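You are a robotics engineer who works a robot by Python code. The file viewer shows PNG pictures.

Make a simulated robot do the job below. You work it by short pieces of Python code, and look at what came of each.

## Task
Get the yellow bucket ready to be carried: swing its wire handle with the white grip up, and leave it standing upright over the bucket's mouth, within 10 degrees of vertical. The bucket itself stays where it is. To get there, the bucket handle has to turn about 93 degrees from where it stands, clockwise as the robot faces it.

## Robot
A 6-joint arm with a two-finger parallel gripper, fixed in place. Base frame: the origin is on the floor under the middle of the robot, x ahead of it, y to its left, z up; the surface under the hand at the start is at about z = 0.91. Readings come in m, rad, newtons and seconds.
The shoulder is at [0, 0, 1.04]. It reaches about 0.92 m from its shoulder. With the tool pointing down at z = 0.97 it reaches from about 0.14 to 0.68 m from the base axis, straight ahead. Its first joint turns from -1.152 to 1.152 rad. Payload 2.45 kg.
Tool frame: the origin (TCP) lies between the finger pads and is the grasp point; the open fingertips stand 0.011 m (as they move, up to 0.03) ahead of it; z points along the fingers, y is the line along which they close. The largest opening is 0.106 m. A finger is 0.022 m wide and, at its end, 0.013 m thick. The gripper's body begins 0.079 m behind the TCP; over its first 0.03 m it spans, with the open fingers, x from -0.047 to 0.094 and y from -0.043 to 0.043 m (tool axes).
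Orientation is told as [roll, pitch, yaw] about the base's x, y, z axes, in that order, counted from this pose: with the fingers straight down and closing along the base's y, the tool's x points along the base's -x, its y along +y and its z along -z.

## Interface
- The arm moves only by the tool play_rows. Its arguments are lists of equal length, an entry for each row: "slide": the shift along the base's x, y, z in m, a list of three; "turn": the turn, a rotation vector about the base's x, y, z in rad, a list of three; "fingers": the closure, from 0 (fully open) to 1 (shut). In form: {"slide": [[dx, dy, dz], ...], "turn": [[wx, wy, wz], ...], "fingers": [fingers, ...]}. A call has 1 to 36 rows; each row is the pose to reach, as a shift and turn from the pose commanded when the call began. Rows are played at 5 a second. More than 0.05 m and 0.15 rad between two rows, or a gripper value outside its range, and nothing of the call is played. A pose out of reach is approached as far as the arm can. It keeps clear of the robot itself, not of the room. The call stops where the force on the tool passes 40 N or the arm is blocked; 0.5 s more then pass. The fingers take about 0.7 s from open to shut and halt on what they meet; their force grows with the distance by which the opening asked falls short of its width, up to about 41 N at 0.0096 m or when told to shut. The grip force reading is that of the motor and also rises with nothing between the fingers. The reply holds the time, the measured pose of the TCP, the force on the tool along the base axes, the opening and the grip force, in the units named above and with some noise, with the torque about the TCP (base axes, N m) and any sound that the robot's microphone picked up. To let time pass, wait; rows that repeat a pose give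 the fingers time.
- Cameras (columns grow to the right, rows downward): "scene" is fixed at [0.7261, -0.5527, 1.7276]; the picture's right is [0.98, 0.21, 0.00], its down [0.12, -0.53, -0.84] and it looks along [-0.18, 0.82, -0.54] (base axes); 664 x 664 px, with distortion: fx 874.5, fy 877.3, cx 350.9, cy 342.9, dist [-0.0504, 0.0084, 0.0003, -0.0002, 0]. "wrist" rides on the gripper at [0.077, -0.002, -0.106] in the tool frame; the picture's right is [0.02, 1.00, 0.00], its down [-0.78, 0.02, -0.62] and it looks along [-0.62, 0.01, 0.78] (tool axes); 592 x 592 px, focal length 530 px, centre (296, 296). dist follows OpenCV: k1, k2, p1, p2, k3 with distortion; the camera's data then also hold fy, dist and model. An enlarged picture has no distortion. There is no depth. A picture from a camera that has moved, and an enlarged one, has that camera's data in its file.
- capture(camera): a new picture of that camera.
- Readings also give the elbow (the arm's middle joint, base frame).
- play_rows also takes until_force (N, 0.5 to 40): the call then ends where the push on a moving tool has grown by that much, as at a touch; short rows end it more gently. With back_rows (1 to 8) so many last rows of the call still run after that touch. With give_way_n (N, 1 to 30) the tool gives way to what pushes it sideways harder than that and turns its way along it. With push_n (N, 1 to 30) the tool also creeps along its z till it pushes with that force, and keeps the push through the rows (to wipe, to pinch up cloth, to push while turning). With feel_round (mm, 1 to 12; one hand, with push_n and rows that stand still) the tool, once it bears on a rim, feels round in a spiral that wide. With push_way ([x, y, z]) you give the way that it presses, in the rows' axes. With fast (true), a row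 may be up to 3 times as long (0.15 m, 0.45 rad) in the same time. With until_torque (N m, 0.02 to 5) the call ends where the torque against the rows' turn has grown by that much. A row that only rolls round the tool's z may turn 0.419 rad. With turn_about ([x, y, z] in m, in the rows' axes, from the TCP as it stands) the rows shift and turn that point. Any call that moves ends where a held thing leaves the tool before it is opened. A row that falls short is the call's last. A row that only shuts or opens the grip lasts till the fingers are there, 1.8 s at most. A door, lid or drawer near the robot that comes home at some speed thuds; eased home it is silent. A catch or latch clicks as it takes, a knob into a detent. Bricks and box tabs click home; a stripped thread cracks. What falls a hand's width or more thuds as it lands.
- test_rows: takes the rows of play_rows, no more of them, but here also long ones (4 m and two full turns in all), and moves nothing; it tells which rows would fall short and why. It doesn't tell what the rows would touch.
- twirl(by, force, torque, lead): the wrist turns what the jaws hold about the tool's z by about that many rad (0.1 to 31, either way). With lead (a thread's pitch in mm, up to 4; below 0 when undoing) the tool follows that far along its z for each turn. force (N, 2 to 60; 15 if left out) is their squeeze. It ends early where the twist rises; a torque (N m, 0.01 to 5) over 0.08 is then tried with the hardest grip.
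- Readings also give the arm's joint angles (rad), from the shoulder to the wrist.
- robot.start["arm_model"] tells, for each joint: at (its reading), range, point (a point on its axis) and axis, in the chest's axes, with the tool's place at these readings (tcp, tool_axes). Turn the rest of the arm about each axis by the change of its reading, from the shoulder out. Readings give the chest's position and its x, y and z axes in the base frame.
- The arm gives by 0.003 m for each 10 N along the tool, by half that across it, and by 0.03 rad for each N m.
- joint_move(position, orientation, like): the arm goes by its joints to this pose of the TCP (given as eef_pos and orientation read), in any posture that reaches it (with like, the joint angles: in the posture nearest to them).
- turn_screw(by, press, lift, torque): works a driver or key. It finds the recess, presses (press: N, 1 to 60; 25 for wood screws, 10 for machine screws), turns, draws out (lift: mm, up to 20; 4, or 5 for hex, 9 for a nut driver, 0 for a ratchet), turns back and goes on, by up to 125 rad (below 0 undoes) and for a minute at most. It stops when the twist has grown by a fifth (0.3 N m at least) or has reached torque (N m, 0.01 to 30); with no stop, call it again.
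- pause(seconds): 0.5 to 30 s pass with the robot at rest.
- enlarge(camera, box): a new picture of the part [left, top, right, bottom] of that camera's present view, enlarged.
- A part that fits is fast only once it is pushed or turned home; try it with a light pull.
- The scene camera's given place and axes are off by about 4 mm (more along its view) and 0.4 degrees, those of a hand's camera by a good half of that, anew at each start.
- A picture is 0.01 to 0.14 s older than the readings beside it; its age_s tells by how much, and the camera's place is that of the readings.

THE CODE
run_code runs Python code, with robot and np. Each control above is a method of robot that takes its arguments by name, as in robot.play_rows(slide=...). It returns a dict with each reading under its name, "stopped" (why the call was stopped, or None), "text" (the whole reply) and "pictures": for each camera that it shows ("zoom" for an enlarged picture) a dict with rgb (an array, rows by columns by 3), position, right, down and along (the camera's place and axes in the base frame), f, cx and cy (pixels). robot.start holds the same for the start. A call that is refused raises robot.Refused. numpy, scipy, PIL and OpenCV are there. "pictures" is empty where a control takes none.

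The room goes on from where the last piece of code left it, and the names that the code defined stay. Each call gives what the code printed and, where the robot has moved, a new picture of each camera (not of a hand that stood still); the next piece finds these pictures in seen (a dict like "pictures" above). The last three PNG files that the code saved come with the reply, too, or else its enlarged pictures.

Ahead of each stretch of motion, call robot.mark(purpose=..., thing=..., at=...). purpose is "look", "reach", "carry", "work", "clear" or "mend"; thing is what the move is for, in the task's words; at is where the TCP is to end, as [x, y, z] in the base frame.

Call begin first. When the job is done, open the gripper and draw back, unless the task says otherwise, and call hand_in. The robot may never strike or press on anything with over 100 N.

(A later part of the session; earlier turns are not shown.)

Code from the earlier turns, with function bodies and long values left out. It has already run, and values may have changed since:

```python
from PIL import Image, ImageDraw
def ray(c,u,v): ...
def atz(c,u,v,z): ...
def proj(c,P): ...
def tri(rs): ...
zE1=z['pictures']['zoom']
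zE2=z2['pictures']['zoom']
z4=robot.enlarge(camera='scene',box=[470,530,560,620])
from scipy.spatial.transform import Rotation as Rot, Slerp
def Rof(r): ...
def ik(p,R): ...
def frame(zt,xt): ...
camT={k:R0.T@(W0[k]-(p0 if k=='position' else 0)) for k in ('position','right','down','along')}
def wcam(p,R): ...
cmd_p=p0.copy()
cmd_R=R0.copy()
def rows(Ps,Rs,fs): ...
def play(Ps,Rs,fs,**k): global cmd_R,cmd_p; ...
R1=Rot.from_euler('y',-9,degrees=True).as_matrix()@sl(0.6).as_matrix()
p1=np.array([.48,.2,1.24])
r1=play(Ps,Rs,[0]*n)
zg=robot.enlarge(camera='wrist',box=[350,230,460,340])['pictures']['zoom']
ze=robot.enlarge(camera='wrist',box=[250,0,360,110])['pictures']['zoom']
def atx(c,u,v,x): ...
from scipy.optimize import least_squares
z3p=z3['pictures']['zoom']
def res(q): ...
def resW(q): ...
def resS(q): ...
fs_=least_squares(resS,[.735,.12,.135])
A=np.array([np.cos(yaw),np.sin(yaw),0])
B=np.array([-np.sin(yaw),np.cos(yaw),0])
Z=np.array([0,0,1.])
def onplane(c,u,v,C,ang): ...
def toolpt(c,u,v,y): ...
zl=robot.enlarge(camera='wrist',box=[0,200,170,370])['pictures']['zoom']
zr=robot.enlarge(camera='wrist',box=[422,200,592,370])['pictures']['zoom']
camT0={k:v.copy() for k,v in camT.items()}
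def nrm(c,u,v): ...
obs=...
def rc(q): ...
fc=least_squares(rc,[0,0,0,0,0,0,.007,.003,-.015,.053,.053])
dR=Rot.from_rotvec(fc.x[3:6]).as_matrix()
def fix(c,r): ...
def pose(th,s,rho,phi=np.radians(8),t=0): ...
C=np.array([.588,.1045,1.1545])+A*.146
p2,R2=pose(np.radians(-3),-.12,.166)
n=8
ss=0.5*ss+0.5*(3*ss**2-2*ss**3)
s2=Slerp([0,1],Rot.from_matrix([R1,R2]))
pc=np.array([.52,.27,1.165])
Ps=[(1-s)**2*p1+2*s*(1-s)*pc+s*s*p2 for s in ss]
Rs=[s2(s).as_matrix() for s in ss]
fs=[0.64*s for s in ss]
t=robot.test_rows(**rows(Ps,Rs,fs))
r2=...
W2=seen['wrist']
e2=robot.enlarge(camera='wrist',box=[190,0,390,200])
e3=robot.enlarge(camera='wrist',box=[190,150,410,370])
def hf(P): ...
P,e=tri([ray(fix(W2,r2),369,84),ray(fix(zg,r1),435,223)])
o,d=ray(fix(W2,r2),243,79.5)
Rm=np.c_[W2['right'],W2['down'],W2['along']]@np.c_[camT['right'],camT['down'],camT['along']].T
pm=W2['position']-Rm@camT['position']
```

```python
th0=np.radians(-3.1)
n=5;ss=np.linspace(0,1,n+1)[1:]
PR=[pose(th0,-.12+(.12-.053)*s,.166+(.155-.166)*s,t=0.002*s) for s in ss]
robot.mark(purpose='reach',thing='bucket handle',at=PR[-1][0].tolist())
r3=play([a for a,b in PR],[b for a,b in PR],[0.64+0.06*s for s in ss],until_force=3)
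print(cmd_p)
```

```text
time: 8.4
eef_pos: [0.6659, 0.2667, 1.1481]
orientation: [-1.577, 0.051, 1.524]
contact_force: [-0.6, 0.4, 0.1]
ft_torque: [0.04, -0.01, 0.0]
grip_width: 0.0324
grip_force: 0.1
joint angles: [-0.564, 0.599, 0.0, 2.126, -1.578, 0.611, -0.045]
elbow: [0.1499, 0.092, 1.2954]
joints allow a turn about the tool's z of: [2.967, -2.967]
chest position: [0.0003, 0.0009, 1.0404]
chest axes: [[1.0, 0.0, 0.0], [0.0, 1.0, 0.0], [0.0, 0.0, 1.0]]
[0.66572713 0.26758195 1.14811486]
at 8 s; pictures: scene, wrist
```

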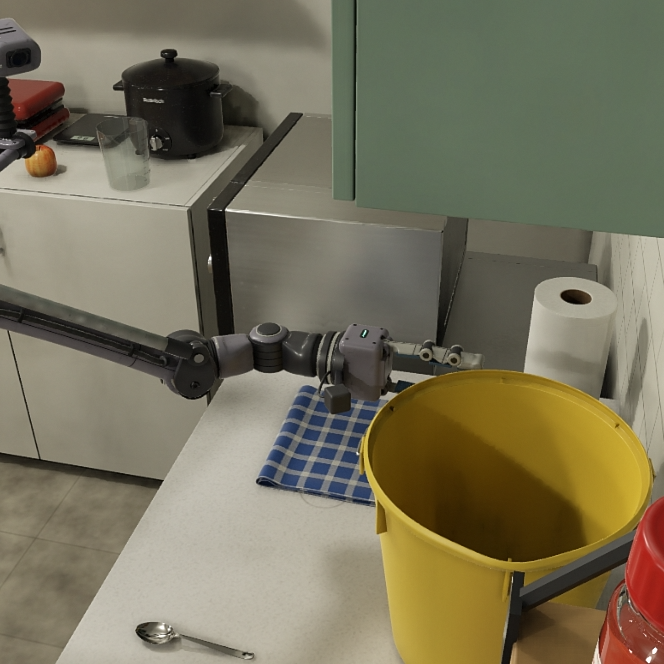

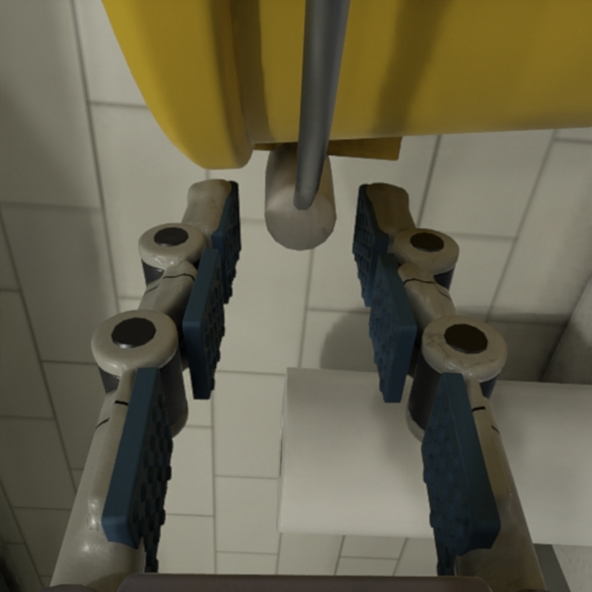

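```python
W3=seen['wrist']
def toolpose(W):
    R=np.c_[W['right'],W['down'],W['along']]@np.c_[camT['right'],camT['down'],camT['along']].T
    return W['position']-R@camT['position'],R
pm,Rm=toolpose(W3);print(pm)
P,e=tri([ray(fix(W3,r3),301,215),ray(fix(W2,r2),293,113),ray(fix(zg,r1),373,349)]);print(P,e,hf(P),'tool',Rm.T@(P-pm))
o,d=ray(fix(W3,r3),225,169);print('rim r',abs(np.cross((C-o),d)[2])/np.hypot(*d[:2]))
print('dia',71/530.5*((P-W3['position'])@W3['along']))
print('rib',hf(tri([ray(fix(W3,r3),398,160),ray(fix(W2,r2),369,84),ray(fix(zg,r1),435,223)])[0]))
ths=np.linspace(th0,np.pi/2,21)[1:]
PR=[pose(t_,-.053,.155) for t_ in ths]
print(robot.test_rows(**rows([a for a,b in PR],[b for a,b in PR],[.87]*20))['text'])
# yaw cues from the rim's inner tabs
for nm,c,uv in [('tab135',zE1,(345,48)),('tab90',z3p,(306,233)),('tab45',zE2,(268,33)),('spout',z4['pictures']['zoom'],(291,210))]:
    P=atz(c,*uv,1.169);d=P[:2]-fs_.x[:2];print(nm,P.round(4),np.degrees(np.arctan2(d[1],d[0])).round(1),np.hypot(*d).round(4))
```

```text
[0.6651945  0.2667606  1.14584856]
[0.683057   0.26050264 1.14591561] [np.float64(0.00020621327097280267), np.float64(0.0009427414301970493), np.float64(0.0008680371150667753)] [-0.0364  0.1462 -0.0086] tool [0.00535663 0.00032043 0.01815071]
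rim r 0.1399286044416948
dia 0.01891291321363803
rib [ 0.0054  0.1406 -0.0405]
every row is in reach
tab135 [0.6116 0.1755 1.169 ] 156.5 0.1332
tab90 [0.7211 0.255  1.169 ] 95.4 0.1331
tab45 [0.843  0.1972 1.169 ] 34.4 0.1324
spout [ 0.7469 -0.0127  1.169 ] -84.4 0.1359
at 8 s; pictures: scene, wrist
```

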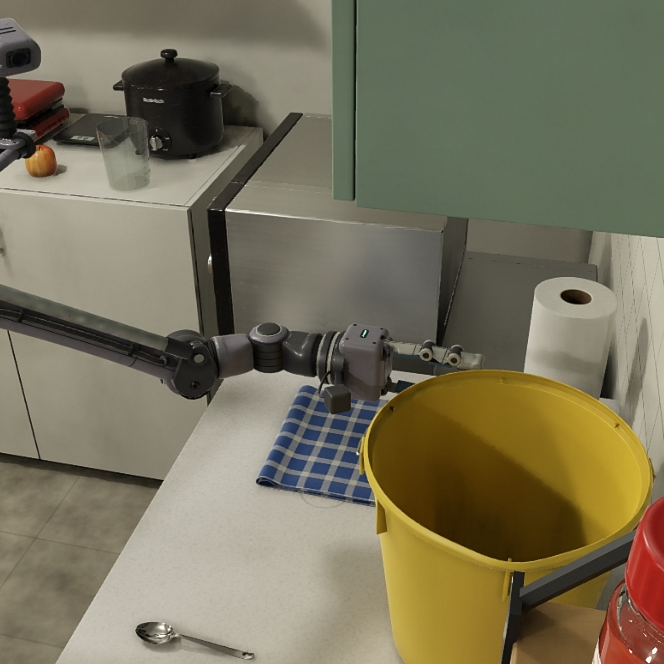

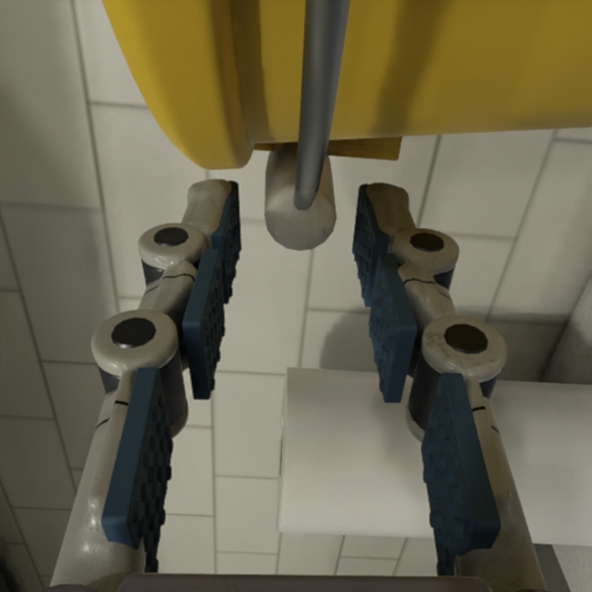

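```python
pg=cmd_p+A*0.002;Rg=cmd_R.copy()
robot.mark(purpose='reach',thing='bucket handle',at=pg.tolist())
r4=play([pg,pg],[Rg,Rg],[.80,.858])
H=np.array([C[0],C[1],1.156])
def arc(a):
    Q=Rot.from_rotvec(A*np.radians(a)).as_matrix();return H+Q@(pg-H),Q@Rg
if 0.0155<r4['grip_width']<0.022 and r4['grip_force']>3:
    PR=[arc(a) for a in (1.5,4,7.5,11.5,16,20.5,25,29.5,33.5,36)]
    robot.mark(purpose='work',thing='bucket handle',at=arc(93)[0].tolist())
    r5=play([a for a,b in PR],[b for a,b in PR],[.858]*len(PR))
    ck=robot.enlarge(camera='scene',box=[340,400,440,500])
```

```text
time: 9.1
eef_pos: [0.6685, 0.2679, 1.1481]
orientation: [-1.577, 0.051, 1.524]
contact_force: [-0.9, 0.0, -0.6]
ft_torque: [-0.02, 0.02, -0.01]
grip_width: 0.0192
grip_force: 16.1
joint angles: [-0.564, 0.604, 0.0, 2.121, -1.58, 0.611, -0.047]
elbow: [0.1486, 0.0937, 1.294]
joints allow a turn about the tool's z of: [2.967, -2.967]
chest position: [0.0003, 0.0009, 1.0404]
chest axes: [[1.0, 0.0, 0.0], [0.0, 1.0, 0.0], [0.0, 0.0, 1.0]]
time: 11.6
eef_pos: [0.6714, 0.2439, 1.2392]
orientation: [-1.489, -0.567, 1.506]
contact_force: [0.1, 0.8, 0.3]
ft_torque: [0.0, 0.07, 0.08]
grip_width: 0.0192
grip_force: 15.6
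joint angles: [-0.508, 0.426, 0.0, 1.81, -1.429, 0.532, 0.447]
elbow: [0.112, 0.0647, 1.3263]
joints allow a turn about the tool's z of: [2.443, -3.316]
chest position: [0.0003, 0.0009, 1.0404]
chest axes: [[1.0, 0.0, 0.0], [0.0, 1.0, 0.0], [0.0, 0.0, 1.0]]
at 12 s; pictures: scene, wrist, 032_zoom.png
```

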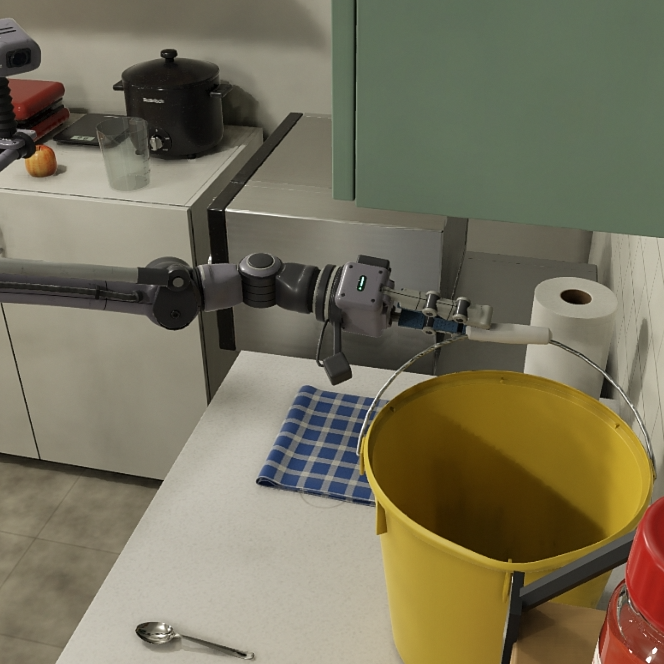

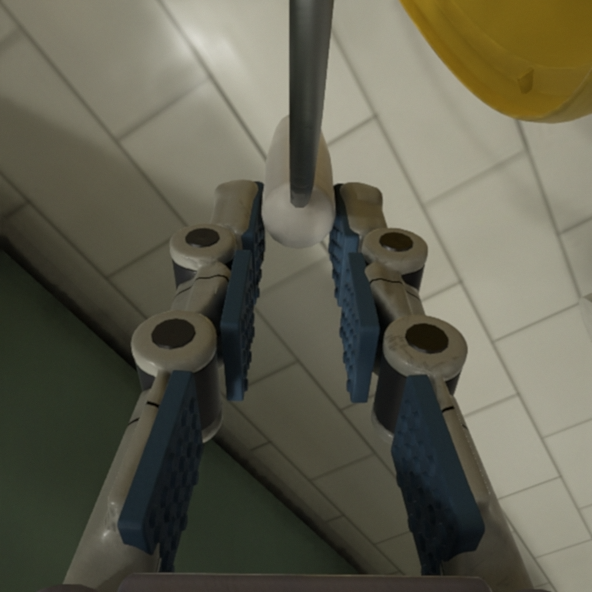

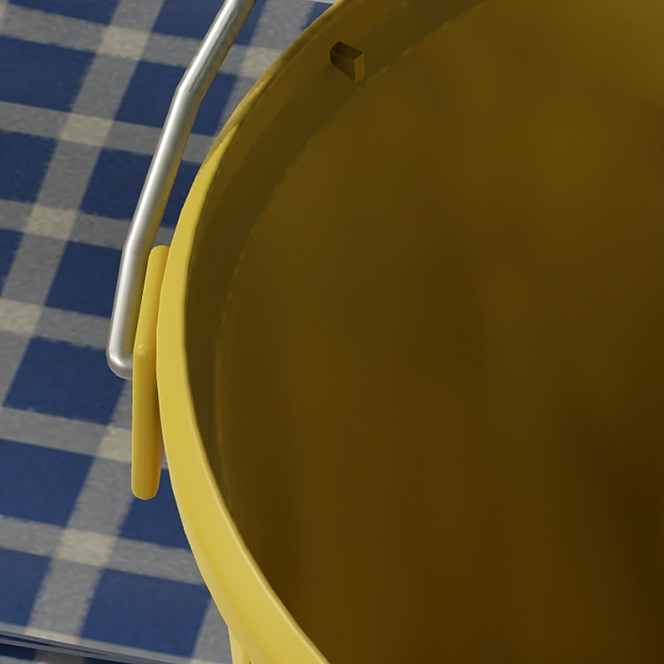

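```python
W5=seen['wrist'];cz=[atx(W5,10,255,.89),atx(W5,350,568,.89)];print(cz)
assert min(c[2] for c in cz)>1.44
PR=[arc(a) for a in (38.5,42.5,47,52,57,62,67,72,77,82,86,89.5,92,93.2)]
robot.mark(purpose='work',thing='bucket handle',at=PR[-1][0].tolist())
r6=play([a for a,b in PR],[b for a,b in PR],[.858]*len(PR))
ck=robot.enlarge(camera='scene',box=[340,400,440,500])
ck2=robot.enlarge(camera='scene',box=[334,220,664,550])['pictures']['zoom']
```

```text
[array([0.89      , 0.24810937, 1.4643156 ]), array([0.89      , 0.77378696, 1.47123099])]
time: 14.7
eef_pos: [0.6833, 0.1146, 1.3123]
orientation: [0.039, -1.441, 0.053]
contact_force: [0.7, -0.1, 4.5]
ft_torque: [0.09, -0.13, 0.07]
grip_width: 0.0192
grip_force: 15.6
joint angles: [-0.201, 0.264, 0.0, 1.569, -0.684, 0.169, 0.696]
elbow: [0.0786, 0.0158, 1.3407]
joints allow a turn about the tool's z of: [2.443, -3.665]
chest position: [0.0002, 0.0009, 1.0404]
chest axes: [[1.0, 0.0, 0.0001], [0.0, 1.0, 0.0], [-0.0001, 0.0, 1.0]]
at 15 s; pictures: scene, wrist, 035_zoom.png, 036_zoom.png
```

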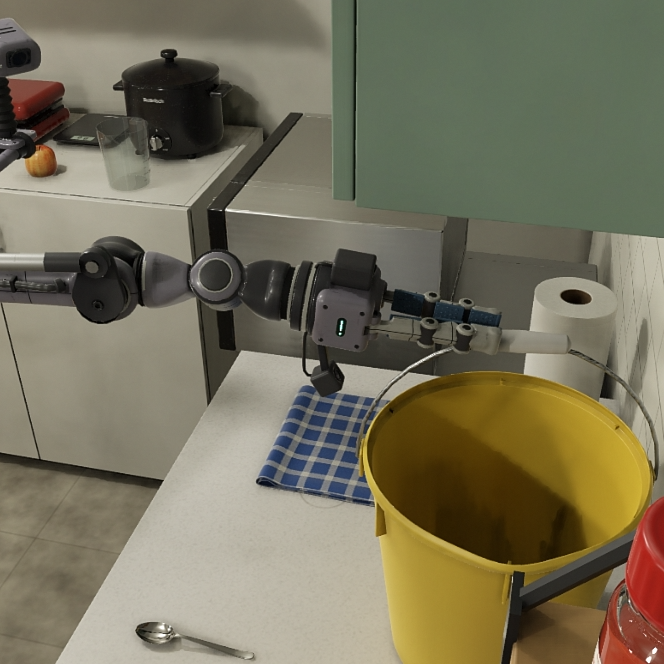

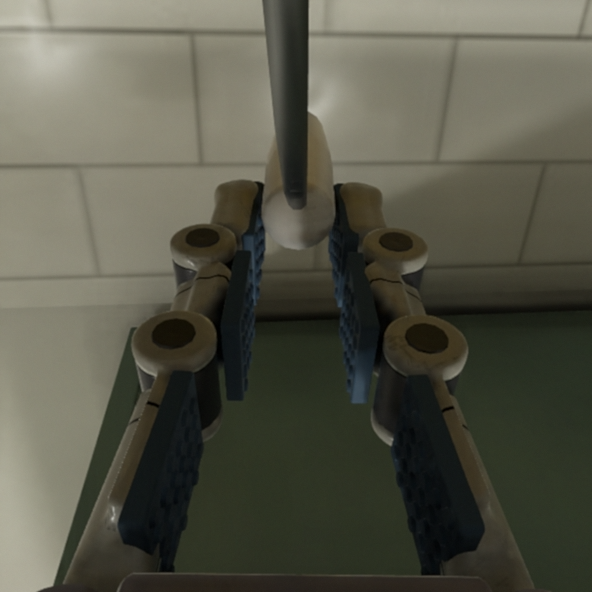

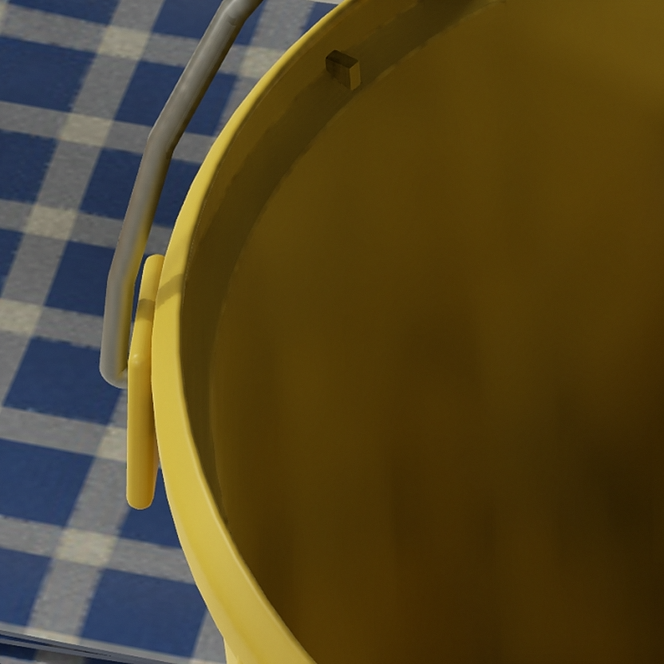

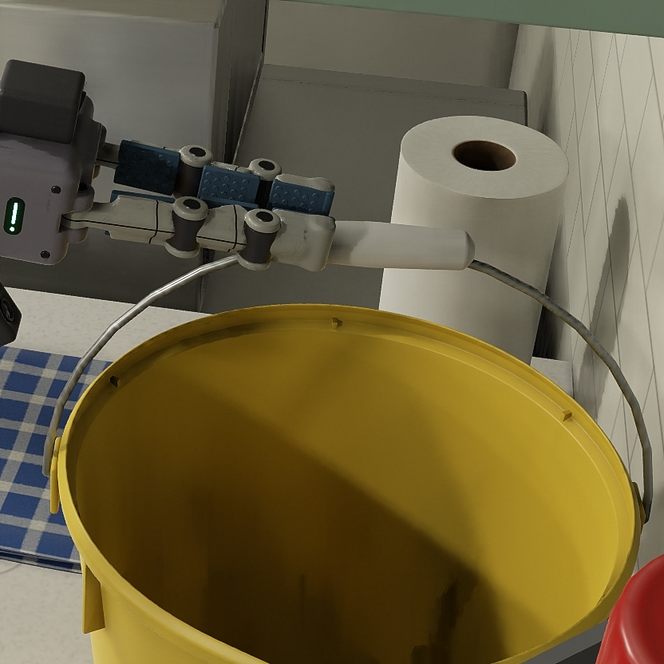

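```python
robot.mark(purpose='clear',thing='bucket handle',at=cmd_p.tolist())
r7=play([cmd_p]*2,[cmd_R]*2,[.78,.55])
ck=robot.enlarge(camera='scene',box=[340,400,440,500])
```

```text
time: 16.1
eef_pos: [0.6832, 0.1141, 1.3124]
orientation: [0.026, -1.44, 0.067]
contact_force: [-0.3, 0.4, -0.1]
mean force: [-0.04, 0.17, -0.22]
ft_torque: [0.01, 0.01, 0.01]
grip_width: 0.0477
grip_force: 0.0
joint angles: [-0.199, 0.262, 0.0, 1.571, -0.684, 0.169, 0.695]
elbow: [0.0771, 0.0145, 1.3435]
joints allow a turn about the tool's z of: [2.443, -3.665]
chest position: [0.0003, 0.0009, 1.0404]
chest axes: [[1.0, 0.0, 0.0], [0.0, 1.0, 0.0], [0.0, 0.0, 1.0]]
at 16 s; pictures: scene, wrist, 039_zoom.png
```

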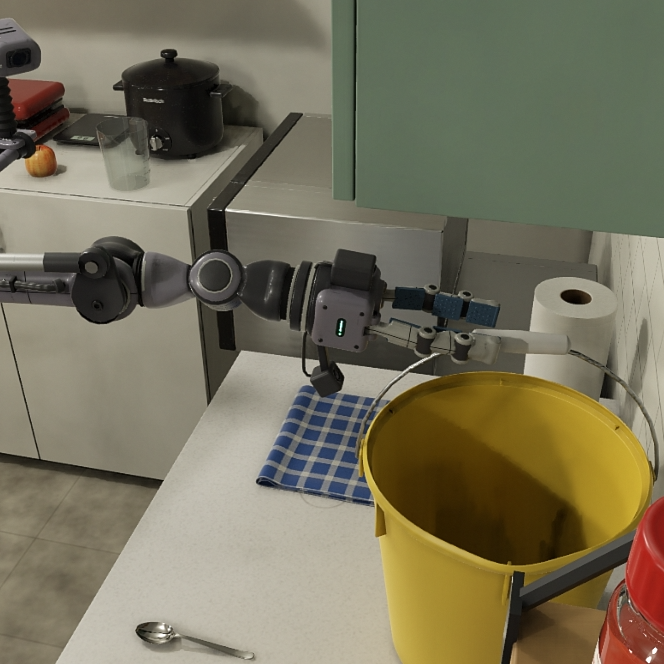

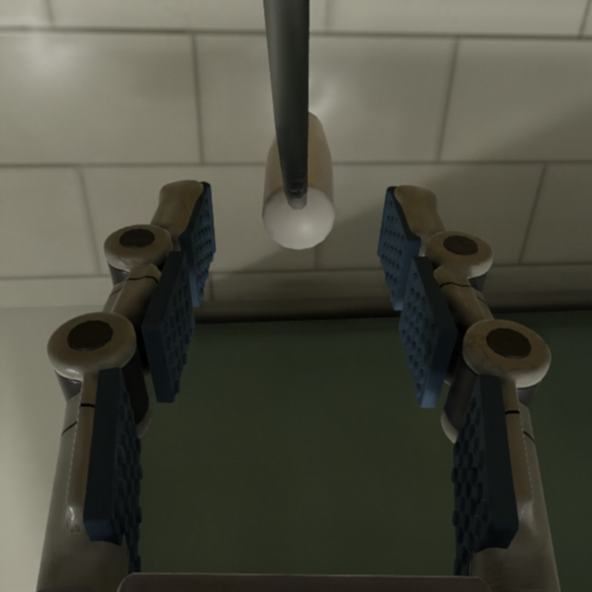

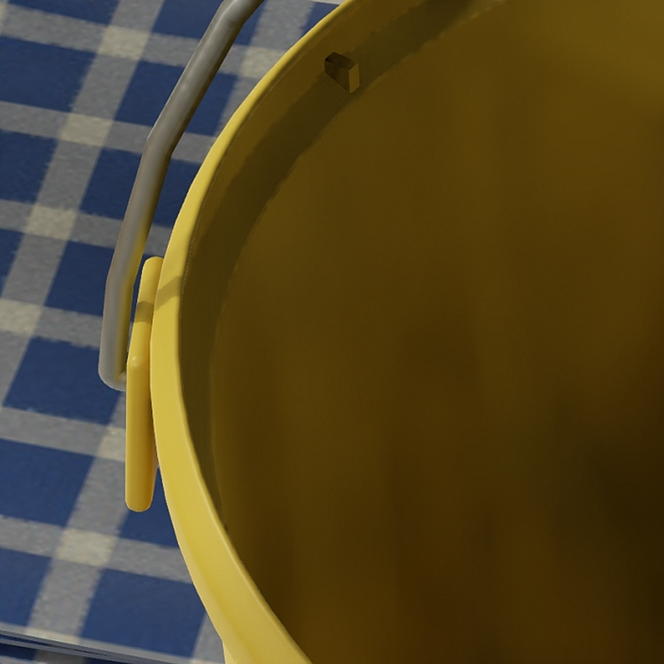

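```python
W7=seen['wrist']
n=8;ss=np.linspace(0,1,n+1)[1:];ss=0.5*ss+0.5*(3*ss**2-2*ss**3)
Ps=[cmd_p-A*0.18*s for s in ss];Rs=[cmd_R]*n;fs=[max(0,.55*(1-2*s)) for s in ss]
t=robot.test_rows(**rows(Ps,Rs,fs));print(t['text'])
if 'every row' in t['text']:
    robot.mark(purpose='clear',thing='bucket handle',at=Ps[-1].tolist())
    r8=play(Ps,Rs,fs)
    ck2=robot.enlarge(camera='scene',box=[334,260,664,590])['pictures']['zoom']
    im=Image.fromarray(ck2['rgb']);dr=ImageDraw.Draw(im)
    Cs=atz(zE1,114,374,1.158)+A*.146
    for ang,col in ((80,'blue'),(90,'lime'),(100,'red')):
        e=B*np.cos(np.radians(ang))+Z*np.sin(np.radians(ang))
        for u,v in proj(ck2,[Cs+.146*(A*np.cos(q)+e*np.sin(q)) for q in np.linspace(0,np.pi,30)]): dr.ellipse([u-1,v-1,u+1,v+1],fill=col)
    im.save('check.png')
```

```text
every row is in reach
time: 18.1
eef_pos: [0.5041, 0.0942, 1.3101]
orientation: [0.01, -1.436, 0.083]
contact_force: [0.0, 0.8, -0.8]
ft_torque: [-0.01, 0.01, 0.01]
grip_width: 0.1061
grip_force: 0.0
joint angles: [-0.258, -0.318, 0.0, 1.553, -0.876, 0.215, 0.89]
elbow: [-0.0937, -0.0271, 1.3376]
joints allow a turn about the tool's z of: [2.094, -3.84]
chest position: [0.0003, 0.0009, 1.0404]
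chest axes: [[1.0, 0.0, 0.0], [0.0, 1.0, 0.0], [0.0, 0.0, 1.0]]
at 18 s; pictures: scene, wrist, check.png
```

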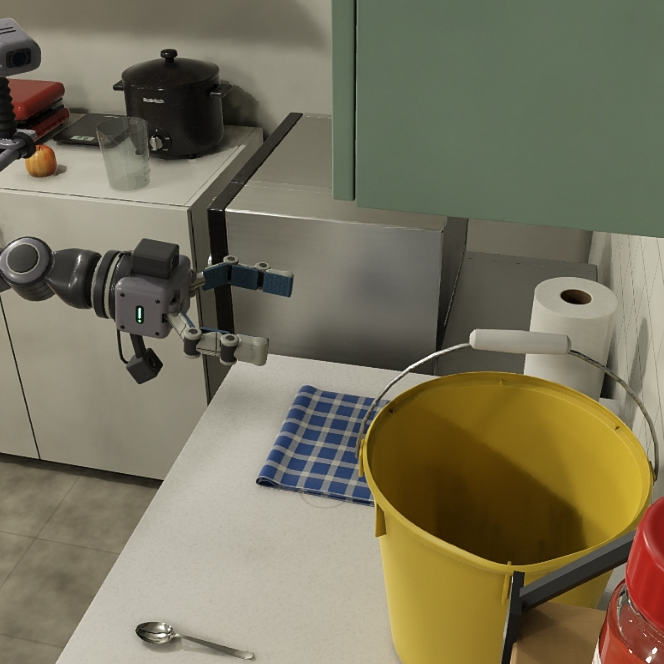

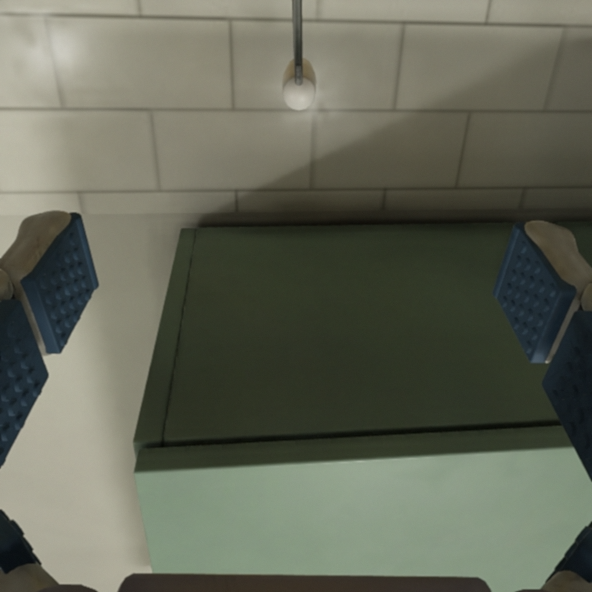

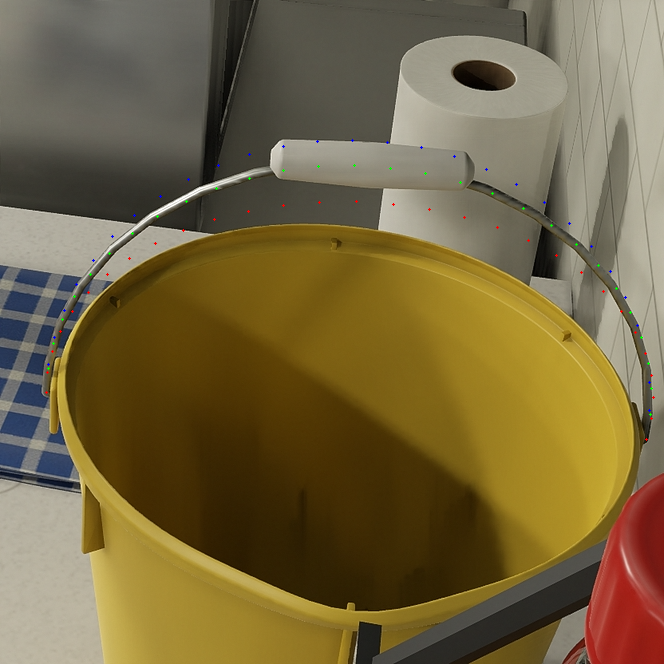

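Request:
hand_in()

```text
Handed in.
```

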